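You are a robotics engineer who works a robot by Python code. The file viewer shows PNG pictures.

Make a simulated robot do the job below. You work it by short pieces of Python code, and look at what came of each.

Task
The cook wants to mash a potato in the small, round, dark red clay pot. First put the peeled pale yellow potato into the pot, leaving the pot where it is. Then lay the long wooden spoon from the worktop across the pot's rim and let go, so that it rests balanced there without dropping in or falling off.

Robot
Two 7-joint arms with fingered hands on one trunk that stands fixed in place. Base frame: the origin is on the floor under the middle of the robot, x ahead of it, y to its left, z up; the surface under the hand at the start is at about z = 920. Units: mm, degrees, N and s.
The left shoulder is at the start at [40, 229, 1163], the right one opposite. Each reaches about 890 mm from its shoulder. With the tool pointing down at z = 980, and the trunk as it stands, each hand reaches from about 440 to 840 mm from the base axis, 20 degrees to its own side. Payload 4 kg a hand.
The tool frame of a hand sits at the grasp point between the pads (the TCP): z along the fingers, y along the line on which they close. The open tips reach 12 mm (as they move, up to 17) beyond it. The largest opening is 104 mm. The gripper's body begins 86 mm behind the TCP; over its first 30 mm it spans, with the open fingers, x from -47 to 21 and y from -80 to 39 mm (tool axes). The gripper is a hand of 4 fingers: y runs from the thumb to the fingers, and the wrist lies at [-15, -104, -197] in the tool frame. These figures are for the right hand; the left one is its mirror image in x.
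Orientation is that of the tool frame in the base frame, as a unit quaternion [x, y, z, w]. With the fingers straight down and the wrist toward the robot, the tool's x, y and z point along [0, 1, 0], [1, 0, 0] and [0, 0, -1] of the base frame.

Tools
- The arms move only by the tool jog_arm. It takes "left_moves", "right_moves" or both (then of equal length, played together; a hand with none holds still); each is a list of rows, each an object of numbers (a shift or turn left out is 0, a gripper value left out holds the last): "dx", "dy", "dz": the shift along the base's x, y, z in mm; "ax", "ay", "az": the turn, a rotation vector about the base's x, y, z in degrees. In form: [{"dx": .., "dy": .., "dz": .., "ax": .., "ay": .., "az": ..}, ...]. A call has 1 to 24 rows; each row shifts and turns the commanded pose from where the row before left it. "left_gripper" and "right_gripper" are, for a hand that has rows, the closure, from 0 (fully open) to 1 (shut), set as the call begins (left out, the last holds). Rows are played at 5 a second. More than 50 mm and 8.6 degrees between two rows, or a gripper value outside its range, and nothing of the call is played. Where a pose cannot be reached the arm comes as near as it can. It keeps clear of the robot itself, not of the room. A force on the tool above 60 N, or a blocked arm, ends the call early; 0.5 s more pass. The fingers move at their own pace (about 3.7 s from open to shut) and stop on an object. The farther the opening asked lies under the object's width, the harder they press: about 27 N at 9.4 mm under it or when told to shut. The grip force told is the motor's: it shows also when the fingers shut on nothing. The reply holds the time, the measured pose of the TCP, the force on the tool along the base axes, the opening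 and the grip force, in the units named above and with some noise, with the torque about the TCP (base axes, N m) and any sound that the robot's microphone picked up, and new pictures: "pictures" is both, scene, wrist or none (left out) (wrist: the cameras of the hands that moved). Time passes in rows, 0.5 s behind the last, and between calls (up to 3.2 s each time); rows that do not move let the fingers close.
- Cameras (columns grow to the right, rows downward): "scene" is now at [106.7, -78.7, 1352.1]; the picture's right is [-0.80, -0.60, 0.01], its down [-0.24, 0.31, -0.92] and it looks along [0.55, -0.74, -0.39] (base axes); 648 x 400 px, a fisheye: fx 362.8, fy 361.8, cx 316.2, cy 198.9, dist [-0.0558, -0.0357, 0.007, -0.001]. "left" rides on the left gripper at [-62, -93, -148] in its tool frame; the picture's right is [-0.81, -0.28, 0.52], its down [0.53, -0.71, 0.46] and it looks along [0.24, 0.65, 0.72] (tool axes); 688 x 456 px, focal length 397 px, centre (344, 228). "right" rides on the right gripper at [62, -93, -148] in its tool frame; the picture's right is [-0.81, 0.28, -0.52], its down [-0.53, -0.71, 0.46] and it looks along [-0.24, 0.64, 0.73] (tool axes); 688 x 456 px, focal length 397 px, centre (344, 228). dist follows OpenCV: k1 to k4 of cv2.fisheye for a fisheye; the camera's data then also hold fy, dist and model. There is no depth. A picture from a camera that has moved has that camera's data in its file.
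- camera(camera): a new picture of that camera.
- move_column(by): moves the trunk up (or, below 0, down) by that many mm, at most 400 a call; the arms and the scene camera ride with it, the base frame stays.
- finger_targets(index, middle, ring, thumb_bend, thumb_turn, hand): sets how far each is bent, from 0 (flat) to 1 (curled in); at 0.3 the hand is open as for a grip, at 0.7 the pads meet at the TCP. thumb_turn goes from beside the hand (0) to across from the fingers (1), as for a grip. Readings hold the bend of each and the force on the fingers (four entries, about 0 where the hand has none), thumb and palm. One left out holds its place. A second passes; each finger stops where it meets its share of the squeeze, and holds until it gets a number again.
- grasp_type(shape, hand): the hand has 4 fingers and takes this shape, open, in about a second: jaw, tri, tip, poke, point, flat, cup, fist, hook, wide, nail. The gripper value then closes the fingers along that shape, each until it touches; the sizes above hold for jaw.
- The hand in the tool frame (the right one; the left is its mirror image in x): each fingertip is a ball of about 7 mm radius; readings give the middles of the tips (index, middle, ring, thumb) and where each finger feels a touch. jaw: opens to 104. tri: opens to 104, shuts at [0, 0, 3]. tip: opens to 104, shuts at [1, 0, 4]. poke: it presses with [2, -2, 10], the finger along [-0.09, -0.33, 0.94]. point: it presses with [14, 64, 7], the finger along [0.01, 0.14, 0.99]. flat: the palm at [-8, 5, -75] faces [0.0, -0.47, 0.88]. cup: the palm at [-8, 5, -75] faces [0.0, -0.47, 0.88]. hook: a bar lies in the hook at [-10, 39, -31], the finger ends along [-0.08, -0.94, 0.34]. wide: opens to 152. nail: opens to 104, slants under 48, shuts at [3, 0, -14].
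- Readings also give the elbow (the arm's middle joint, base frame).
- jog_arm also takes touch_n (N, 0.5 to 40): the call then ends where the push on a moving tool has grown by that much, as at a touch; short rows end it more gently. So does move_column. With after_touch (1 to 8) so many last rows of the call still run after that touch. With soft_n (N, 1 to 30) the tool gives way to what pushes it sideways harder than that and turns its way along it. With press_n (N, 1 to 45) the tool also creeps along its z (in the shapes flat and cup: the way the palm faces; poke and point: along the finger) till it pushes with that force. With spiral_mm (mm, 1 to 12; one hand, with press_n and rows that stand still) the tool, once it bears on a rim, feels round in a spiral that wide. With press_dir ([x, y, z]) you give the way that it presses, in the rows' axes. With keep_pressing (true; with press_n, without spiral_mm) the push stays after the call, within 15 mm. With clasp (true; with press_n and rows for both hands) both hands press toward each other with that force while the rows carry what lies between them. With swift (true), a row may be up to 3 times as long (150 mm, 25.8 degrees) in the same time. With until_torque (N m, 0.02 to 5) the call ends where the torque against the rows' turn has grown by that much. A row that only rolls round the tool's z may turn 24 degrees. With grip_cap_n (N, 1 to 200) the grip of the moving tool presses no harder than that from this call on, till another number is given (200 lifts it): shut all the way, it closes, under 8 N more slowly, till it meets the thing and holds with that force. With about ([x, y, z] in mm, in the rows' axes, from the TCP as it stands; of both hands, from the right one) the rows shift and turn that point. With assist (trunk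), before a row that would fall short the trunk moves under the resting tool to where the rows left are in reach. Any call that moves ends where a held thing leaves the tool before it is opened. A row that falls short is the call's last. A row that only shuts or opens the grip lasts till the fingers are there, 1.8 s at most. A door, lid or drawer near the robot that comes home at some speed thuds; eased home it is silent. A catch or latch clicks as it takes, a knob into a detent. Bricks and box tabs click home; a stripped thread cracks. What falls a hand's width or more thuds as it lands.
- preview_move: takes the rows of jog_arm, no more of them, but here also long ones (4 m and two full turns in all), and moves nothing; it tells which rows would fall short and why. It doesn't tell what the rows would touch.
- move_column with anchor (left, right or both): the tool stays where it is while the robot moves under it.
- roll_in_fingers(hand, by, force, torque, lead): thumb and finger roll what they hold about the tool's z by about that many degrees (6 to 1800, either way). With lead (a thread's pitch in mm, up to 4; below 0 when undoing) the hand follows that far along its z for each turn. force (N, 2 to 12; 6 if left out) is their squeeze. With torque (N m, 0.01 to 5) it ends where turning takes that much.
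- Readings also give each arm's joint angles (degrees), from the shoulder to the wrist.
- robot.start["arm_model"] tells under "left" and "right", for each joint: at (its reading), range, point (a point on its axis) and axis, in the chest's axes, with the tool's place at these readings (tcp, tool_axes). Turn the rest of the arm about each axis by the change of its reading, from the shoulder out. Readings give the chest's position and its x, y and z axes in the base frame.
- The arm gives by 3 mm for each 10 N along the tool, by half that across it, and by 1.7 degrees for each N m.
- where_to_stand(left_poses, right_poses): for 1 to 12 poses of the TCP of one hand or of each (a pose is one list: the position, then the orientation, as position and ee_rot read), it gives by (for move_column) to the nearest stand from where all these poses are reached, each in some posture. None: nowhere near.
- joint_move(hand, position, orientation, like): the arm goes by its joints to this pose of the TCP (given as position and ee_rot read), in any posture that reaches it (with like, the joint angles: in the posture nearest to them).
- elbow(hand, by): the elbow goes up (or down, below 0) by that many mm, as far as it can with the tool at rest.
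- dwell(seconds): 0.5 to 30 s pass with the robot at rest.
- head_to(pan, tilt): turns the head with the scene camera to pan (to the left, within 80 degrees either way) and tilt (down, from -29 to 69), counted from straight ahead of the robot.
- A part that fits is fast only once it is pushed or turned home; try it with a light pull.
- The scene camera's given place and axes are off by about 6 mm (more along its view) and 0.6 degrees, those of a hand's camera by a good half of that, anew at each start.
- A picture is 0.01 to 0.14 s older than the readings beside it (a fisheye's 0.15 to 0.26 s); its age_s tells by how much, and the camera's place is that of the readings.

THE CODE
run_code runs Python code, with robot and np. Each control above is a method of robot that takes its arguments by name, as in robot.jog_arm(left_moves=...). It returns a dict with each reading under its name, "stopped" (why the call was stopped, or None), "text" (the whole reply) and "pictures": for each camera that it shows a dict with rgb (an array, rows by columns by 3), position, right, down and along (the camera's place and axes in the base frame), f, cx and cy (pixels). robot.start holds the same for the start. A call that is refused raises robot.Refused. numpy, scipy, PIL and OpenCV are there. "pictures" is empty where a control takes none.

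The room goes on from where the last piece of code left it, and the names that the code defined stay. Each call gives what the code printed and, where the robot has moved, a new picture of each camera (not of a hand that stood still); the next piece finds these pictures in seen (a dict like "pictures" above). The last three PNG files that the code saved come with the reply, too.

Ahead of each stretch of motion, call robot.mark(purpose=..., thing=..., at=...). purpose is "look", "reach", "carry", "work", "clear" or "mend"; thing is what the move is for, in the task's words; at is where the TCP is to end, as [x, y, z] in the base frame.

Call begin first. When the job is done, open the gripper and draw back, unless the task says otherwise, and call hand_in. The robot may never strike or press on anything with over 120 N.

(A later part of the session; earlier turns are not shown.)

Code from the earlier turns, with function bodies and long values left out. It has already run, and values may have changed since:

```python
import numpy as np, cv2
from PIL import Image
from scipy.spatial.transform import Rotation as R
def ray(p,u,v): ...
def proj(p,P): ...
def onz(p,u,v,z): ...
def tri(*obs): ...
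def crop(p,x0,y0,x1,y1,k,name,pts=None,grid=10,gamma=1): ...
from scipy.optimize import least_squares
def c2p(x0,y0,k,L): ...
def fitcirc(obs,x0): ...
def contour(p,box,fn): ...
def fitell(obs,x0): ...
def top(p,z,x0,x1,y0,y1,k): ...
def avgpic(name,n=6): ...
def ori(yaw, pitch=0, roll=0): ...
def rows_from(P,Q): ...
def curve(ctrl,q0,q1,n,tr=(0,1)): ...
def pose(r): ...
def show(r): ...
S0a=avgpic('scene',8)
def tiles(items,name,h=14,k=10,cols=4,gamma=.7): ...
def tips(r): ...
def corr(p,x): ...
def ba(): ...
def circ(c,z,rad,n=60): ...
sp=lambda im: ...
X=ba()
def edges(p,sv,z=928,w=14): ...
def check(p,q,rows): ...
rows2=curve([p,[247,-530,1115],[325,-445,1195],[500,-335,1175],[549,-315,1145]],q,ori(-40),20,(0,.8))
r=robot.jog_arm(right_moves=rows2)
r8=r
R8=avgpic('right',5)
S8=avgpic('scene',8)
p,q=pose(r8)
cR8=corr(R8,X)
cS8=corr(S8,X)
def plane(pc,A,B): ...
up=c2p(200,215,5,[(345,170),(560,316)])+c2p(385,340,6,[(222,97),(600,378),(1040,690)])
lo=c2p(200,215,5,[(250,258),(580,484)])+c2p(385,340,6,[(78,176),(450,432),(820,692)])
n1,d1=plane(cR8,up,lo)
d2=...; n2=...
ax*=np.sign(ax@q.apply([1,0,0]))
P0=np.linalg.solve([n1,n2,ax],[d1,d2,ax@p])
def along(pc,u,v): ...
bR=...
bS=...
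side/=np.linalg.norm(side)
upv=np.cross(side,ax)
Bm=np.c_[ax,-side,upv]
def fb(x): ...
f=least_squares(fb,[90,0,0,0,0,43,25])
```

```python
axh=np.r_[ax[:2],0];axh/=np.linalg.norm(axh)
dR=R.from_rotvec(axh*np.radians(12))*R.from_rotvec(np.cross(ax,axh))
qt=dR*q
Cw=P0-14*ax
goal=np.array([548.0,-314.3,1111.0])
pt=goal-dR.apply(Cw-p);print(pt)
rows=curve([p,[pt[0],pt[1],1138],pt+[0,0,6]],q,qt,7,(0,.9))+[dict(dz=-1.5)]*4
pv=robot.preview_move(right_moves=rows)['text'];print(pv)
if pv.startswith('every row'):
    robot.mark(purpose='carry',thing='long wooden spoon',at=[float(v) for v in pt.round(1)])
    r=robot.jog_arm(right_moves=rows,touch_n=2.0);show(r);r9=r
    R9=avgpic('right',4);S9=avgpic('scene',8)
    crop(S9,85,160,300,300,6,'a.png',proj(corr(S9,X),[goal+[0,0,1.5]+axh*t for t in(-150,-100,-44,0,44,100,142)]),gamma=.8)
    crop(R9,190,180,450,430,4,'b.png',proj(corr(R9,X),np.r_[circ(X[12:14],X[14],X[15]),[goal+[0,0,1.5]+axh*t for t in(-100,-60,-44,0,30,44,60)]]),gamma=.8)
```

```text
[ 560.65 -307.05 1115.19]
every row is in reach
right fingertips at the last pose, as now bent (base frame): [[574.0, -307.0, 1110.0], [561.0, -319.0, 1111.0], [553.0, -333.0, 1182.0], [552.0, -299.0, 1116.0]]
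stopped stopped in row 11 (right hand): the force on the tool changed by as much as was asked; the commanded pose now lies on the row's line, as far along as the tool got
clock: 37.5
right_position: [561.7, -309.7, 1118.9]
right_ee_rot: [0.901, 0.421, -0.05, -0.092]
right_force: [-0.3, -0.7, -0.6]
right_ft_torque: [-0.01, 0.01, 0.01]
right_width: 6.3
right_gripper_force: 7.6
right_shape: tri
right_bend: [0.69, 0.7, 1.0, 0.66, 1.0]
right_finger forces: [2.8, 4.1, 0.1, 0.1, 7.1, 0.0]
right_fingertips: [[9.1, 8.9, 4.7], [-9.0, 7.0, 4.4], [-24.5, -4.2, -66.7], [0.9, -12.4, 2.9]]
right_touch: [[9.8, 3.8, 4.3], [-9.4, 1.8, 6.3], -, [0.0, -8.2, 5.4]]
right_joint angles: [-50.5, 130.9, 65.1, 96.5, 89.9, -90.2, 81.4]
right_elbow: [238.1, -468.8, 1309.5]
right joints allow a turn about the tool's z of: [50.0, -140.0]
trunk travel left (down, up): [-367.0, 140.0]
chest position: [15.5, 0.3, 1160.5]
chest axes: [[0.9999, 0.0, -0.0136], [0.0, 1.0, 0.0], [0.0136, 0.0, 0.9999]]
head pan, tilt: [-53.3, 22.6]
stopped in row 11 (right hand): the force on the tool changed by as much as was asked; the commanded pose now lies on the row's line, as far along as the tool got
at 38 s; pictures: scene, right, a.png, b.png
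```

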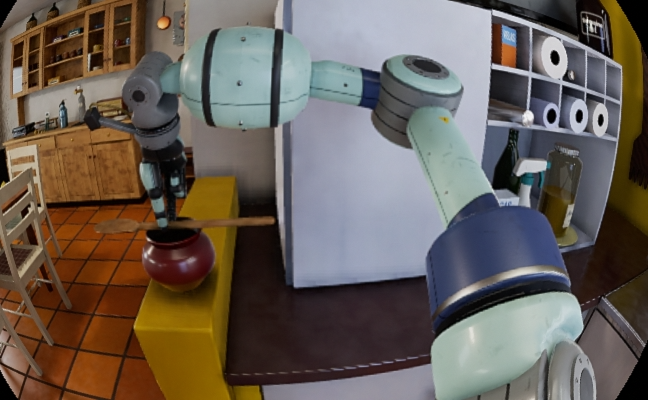

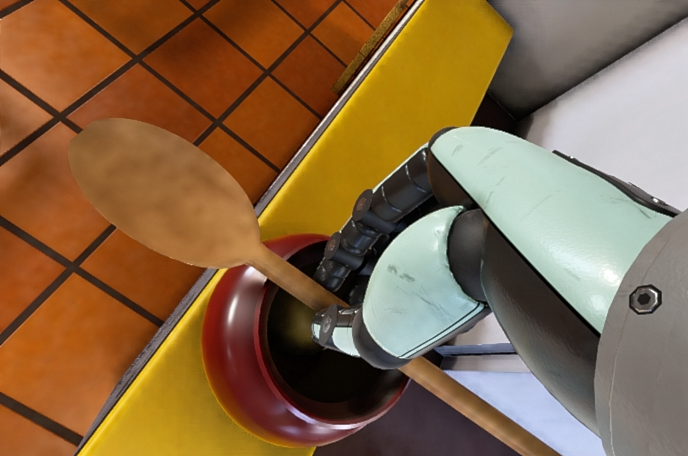

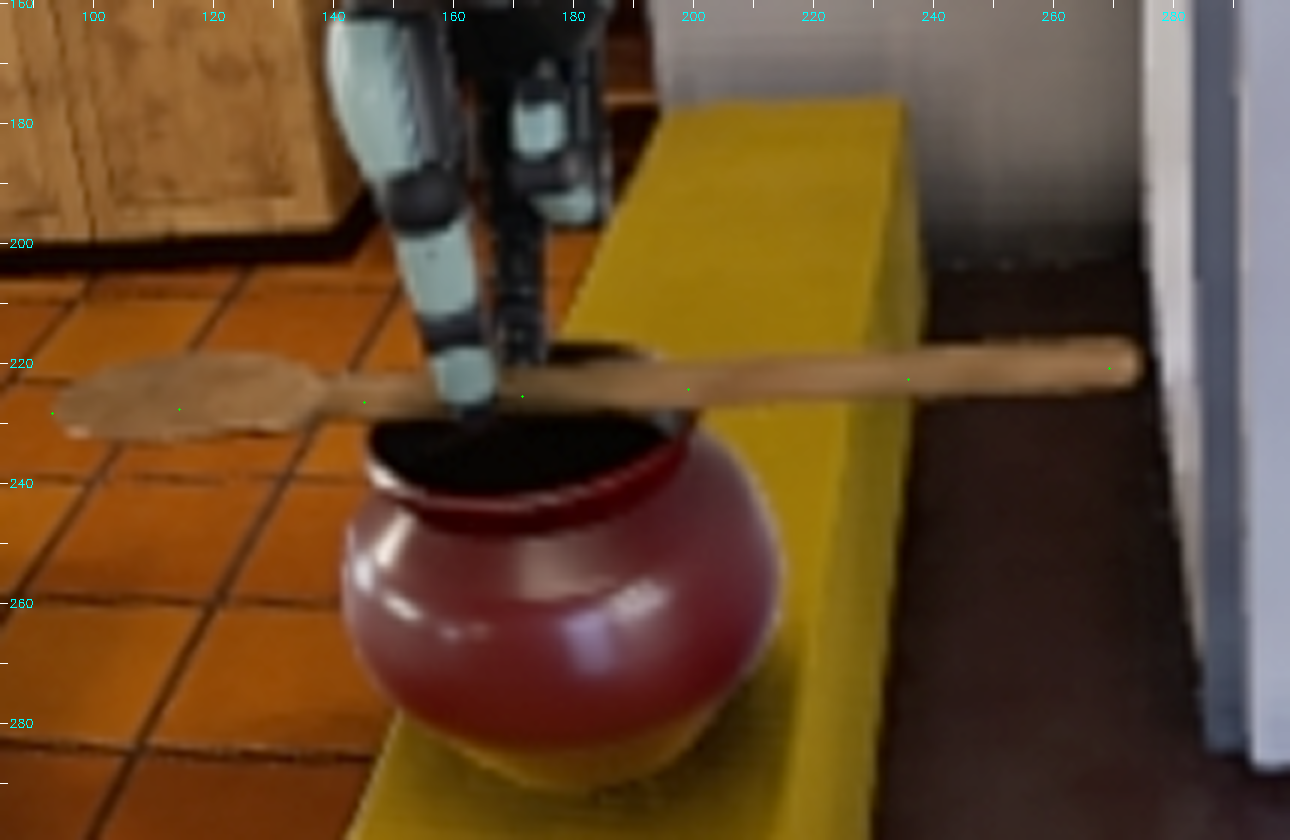

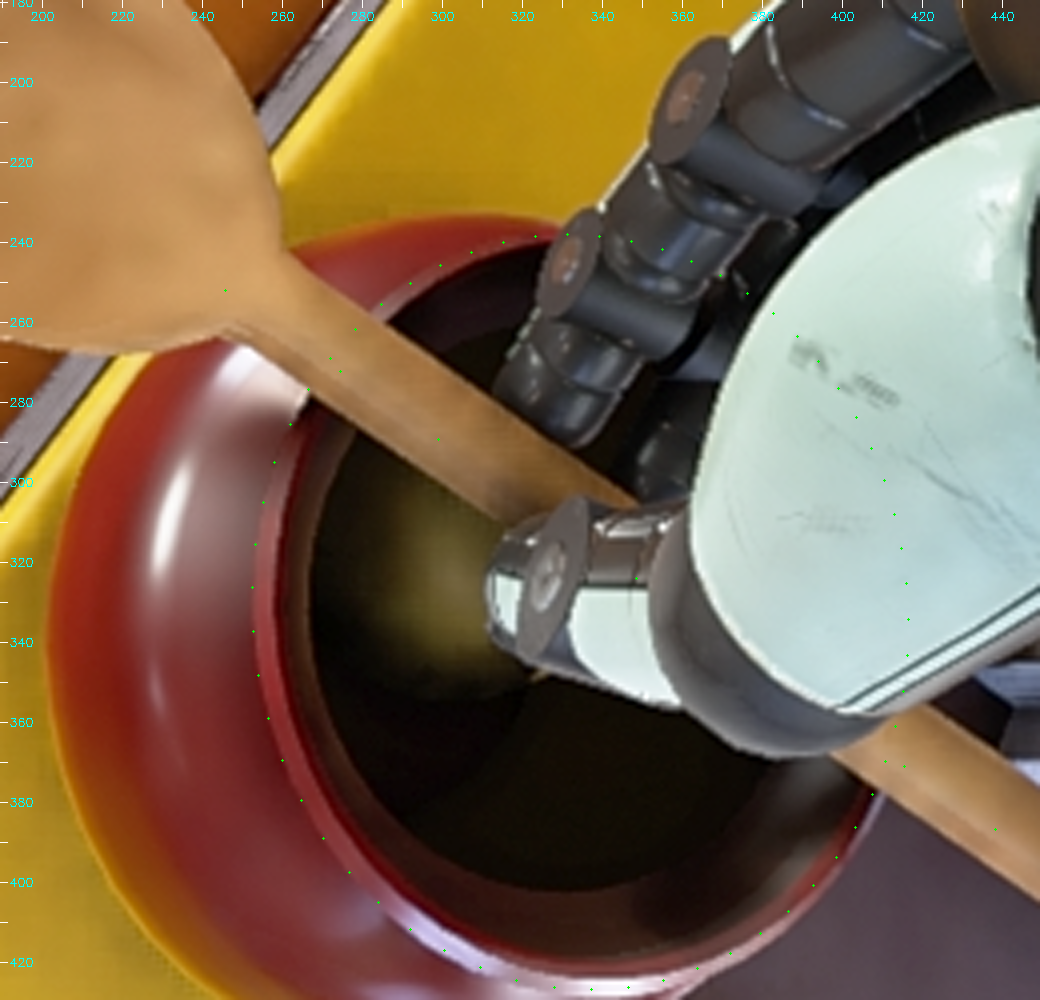

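```python
robot.mark(purpose='clear',thing='long wooden spoon',at=[561,-309,1118])
r=robot.jog_arm(right_moves=[dict(dz=-.6),{},{},{},{}],right_gripper=0.80);show(r)
```

```text
stopped None
clock: 39.7
right_position: [560.9, -308.8, 1119.3]
right_ee_rot: [0.901, 0.422, -0.049, -0.091]
right_force: [0.0, -0.2, 0.5]
right_mean force: [0.24, -0.45, -0.25]
right_ft_torque: [0.0, 0.03, 0.0]
right_width: 20.5
right_gripper_force: 0.1
right_shape: tri
right_bend: [0.62, 0.62, 0.95, 0.62, 1.0]
right_finger forces: [0.0, 0.1, 0.0, 0.0, 0.0, 0.0]
right_fingertips: [[9.1, 17.0, 3.5], [-9.2, 17.1, 4.5], [-25.5, -7.3, -55.3], [-0.1, -19.0, 3.3]]
right_joint angles: [-50.5, 130.8, 65.0, 96.7, 89.8, -90.1, 81.6]
right_elbow: [238.1, -468.8, 1309.5]
right joints allow a turn about the tool's z of: [50.0, -140.0]
trunk travel left (down, up): [-367.0, 140.0]
chest position: [15.5, 0.3, 1160.5]
chest axes: [[0.9999, 0.0, -0.0136], [0.0, 1.0, 0.0], [0.0136, 0.0, 0.9999]]
head pan, tilt: [-53.3, 22.6]
at 40 s; pictures: scene, right
```

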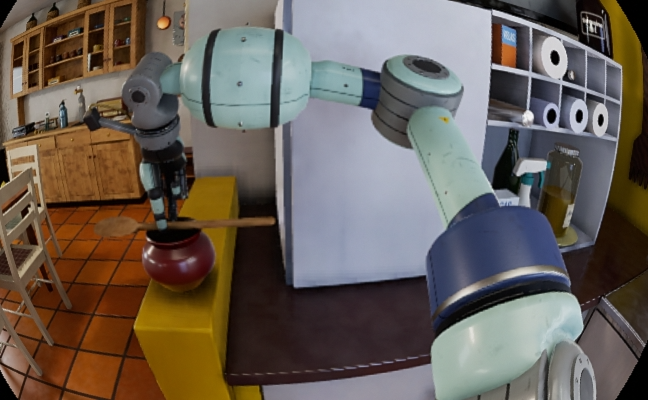

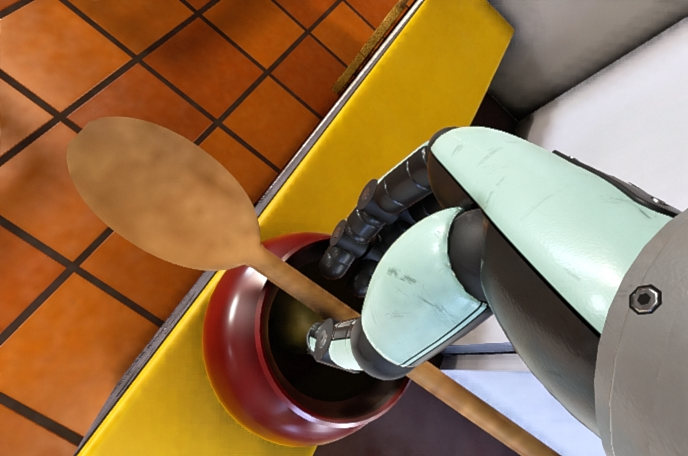

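```python
A=seen['right']
r=robot.dwell(seconds=1.5);show(r)
B=avgpic('right',3)
Image.fromarray(np.vstack([cv2.resize(x['rgb'][105:385,55:420],None,fx=2.2,fy=2.2,interpolation=cv2.INTER_CUBIC) for x in(A,B)])).save('a.png')
Image.fromarray(np.clip(128+3*(A['rgb'].astype(int)-B['rgb']),0,255).astype(np.uint8)).save('b.png')
```

```text
stopped None
clock: 41.2
right_position: [560.9, -308.7, 1119.3]
right_ee_rot: [0.901, 0.422, -0.049, -0.091]
right_force: [-0.4, -0.1, 0.2]
right_mean force: [-0.16, -0.18, 0.12]
right_ft_torque: [0.0, 0.04, -0.01]
right_width: 20.5
right_gripper_force: 0.2
right_shape: tri
right_bend: [0.62, 0.62, 0.95, 0.62, 1.0]
right_finger forces: [0.0, 0.0, 0.0, 0.0, 0.0, 0.0]
right_fingertips: [[9.1, 17.0, 3.5], [-9.2, 17.1, 4.5], [-25.5, -7.3, -55.3], [-0.1, -19.0, 3.3]]
right_joint angles: [-50.5, 130.9, 65.0, 96.7, 89.8, -90.1, 81.6]
right_elbow: [238.1, -468.8, 1309.5]
trunk travel left (down, up): [-367.0, 140.0]
chest position: [15.5, 0.3, 1160.5]
chest axes: [[0.9999, 0.0, -0.0136], [0.0, 1.0, 0.0], [0.0136, 0.0, 0.9999]]
head pan, tilt: [-53.3, 22.6]
at 41 s; pictures: scene, a.png, b.png
```

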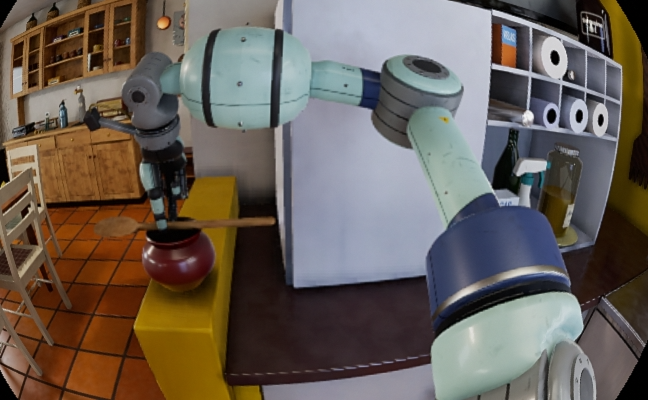

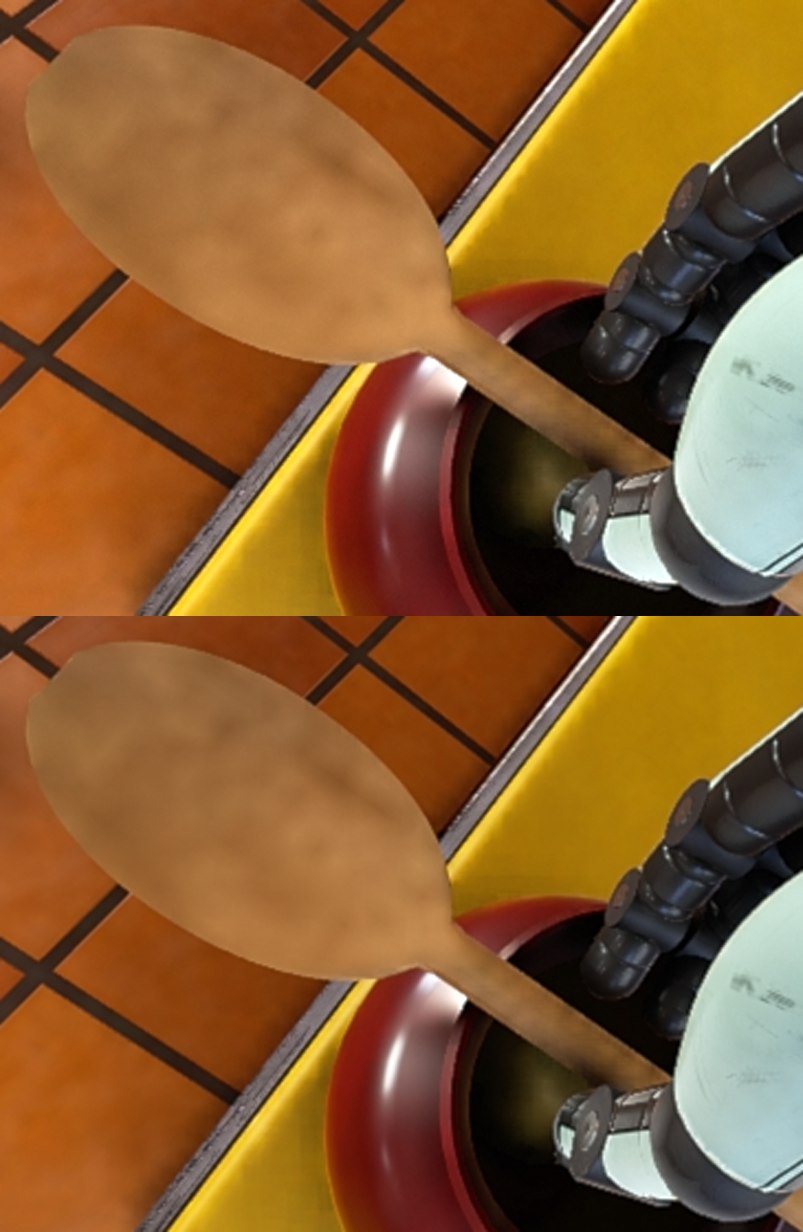

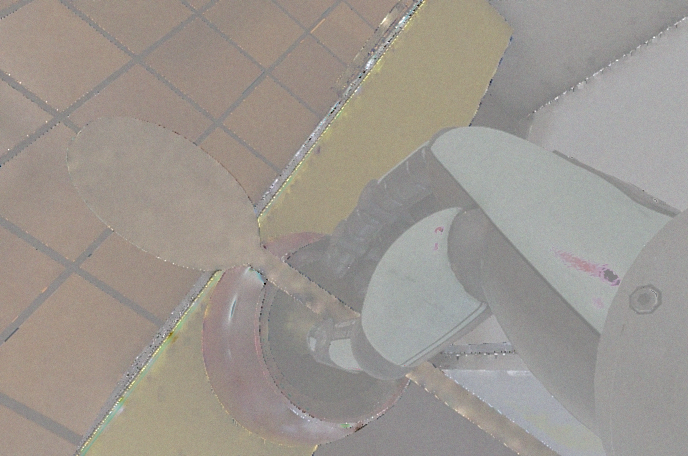

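```python
p,q=pose(r)
rows=curve([p,p+[0,0,70],p+[-5,2,105],[495,-295,1245]],q,ori(-35,-5),11,(.35,1))
pv=robot.preview_move(right_moves=rows)['text'];print(pv,[round(w['dz']) for w in rows])
if pv.startswith('every row'):
    robot.mark(purpose='clear',thing='long wooden spoon',at=[495,-295,1245])
    r=robot.jog_arm(right_moves=rows,right_gripper=0.0);show(r)
    A=avgpic('scene',5)
    r=robot.dwell(seconds=3);print(r['right_width'],[l for l in r['text'].split('\n') if 'sound' in l])
    B=avgpic('scene',5);RB=avgpic('right',3)
    crop(B,85,160,300,300,6,'a.png',proj(corr(B,X),circ(X[12:14],X[14],X[15])),gamma=.8)
    Image.fromarray(np.vstack([np.clip(128+2*(x['rgb'].astype(int)-B['rgb']),0,255).astype(np.uint8) for x in(A,S0a)])).save('b.png')
```

```text
every row is in reach
right fingertips at the last pose, as now bent (base frame): [[515.0, -297.0, 1239.0], [504.0, -312.0, 1239.0], [480.0, -314.0, 1300.0], [480.0, -284.0, 1243.0]] [7, 11, 15, 17, 18, 18, 15, 11, 7, 4, 2]
stopped None
clock: 44.0
right_position: [496.4, -293.7, 1244.0]
right_ee_rot: [0.886, 0.462, -0.02, -0.037]
right_force: [-0.2, 0.5, -0.2]
right_ft_torque: [0.01, 0.03, -0.01]
right_width: 99.0
right_gripper_force: 0.0
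right_shape: tri
right_bend: [0.3, 0.3, 0.95, 0.33, 0.97]
right_finger forces: [0.0, 0.0, 0.0, 0.0, 0.1, 0.0]
right_fingertips: [[9.2, 59.1, 2.6], [-9.1, 59.3, 4.1], [-25.5, -7.3, -55.3], [-0.4, -59.6, 1.6]]
right_joint angles: [-35.2, 129.8, 69.5, 102.4, 94.7, -100.4, 78.5]
right_elbow: [188.4, -476.1, 1353.8]
right joints allow a turn about the tool's z of: [40.0, -150.0]
trunk travel left (down, up): [-367.0, 140.0]
chest position: [15.5, 0.2, 1160.7]
chest axes: [[0.9999, 0.0, -0.0136], [0.0, 1.0, 0.0001], [0.0136, -0.0001, 0.9999]]
head pan, tilt: [-53.3, 22.6]
99.0 []
at 47 s; pictures: scene, right, a.png, b.png
```

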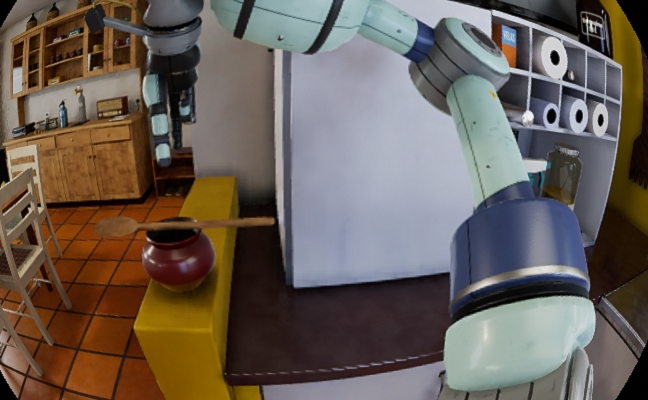

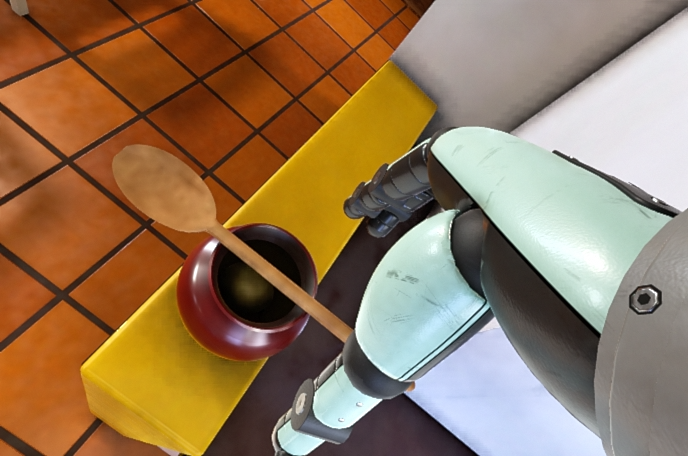

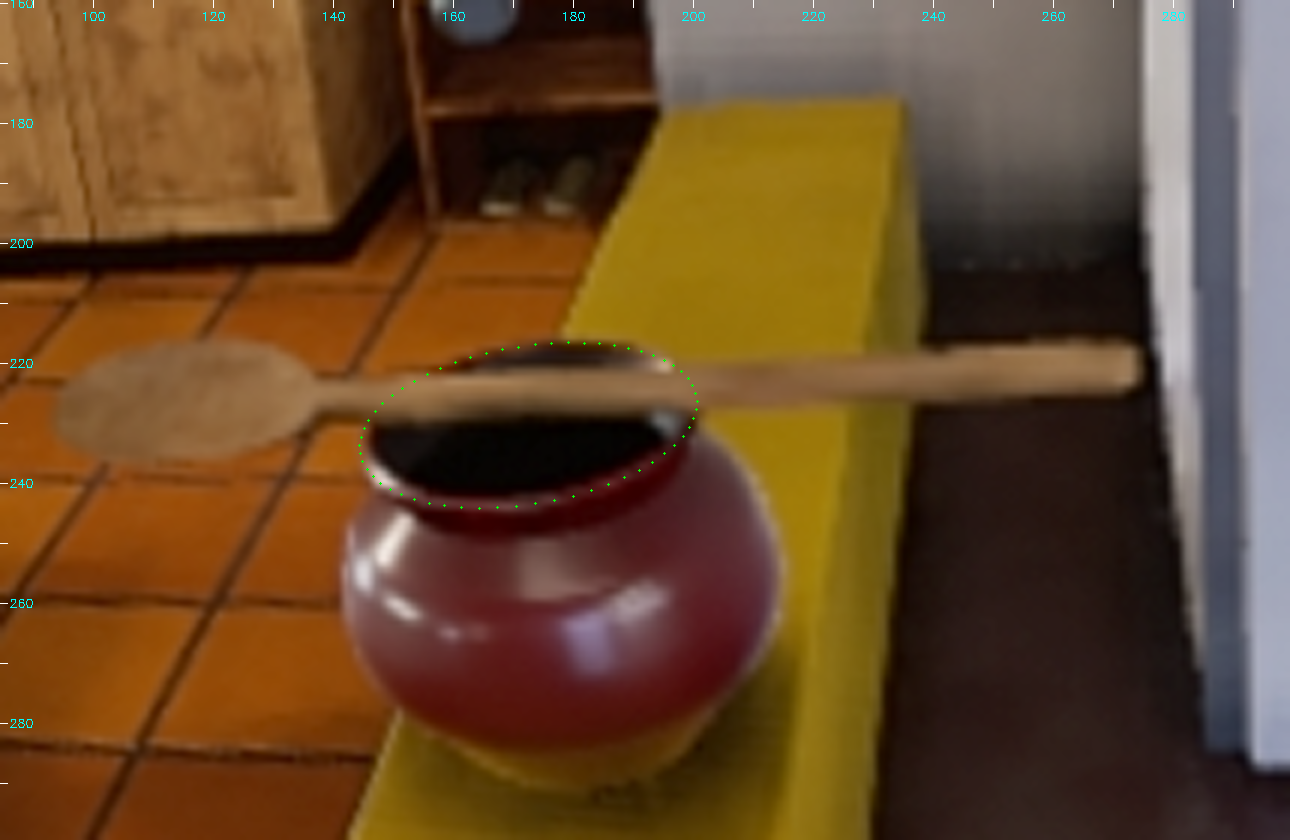

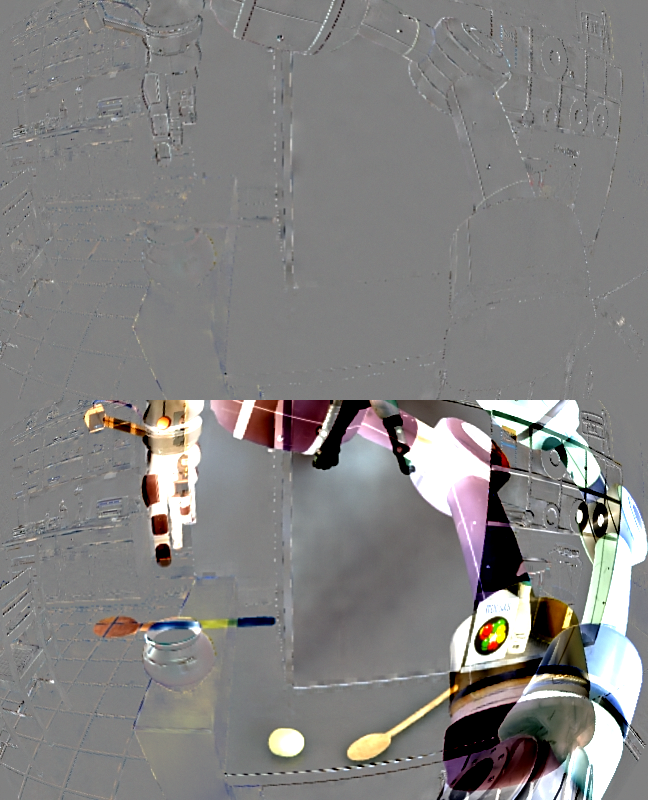

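Request:
hand_in()

```text
Handed in.
```

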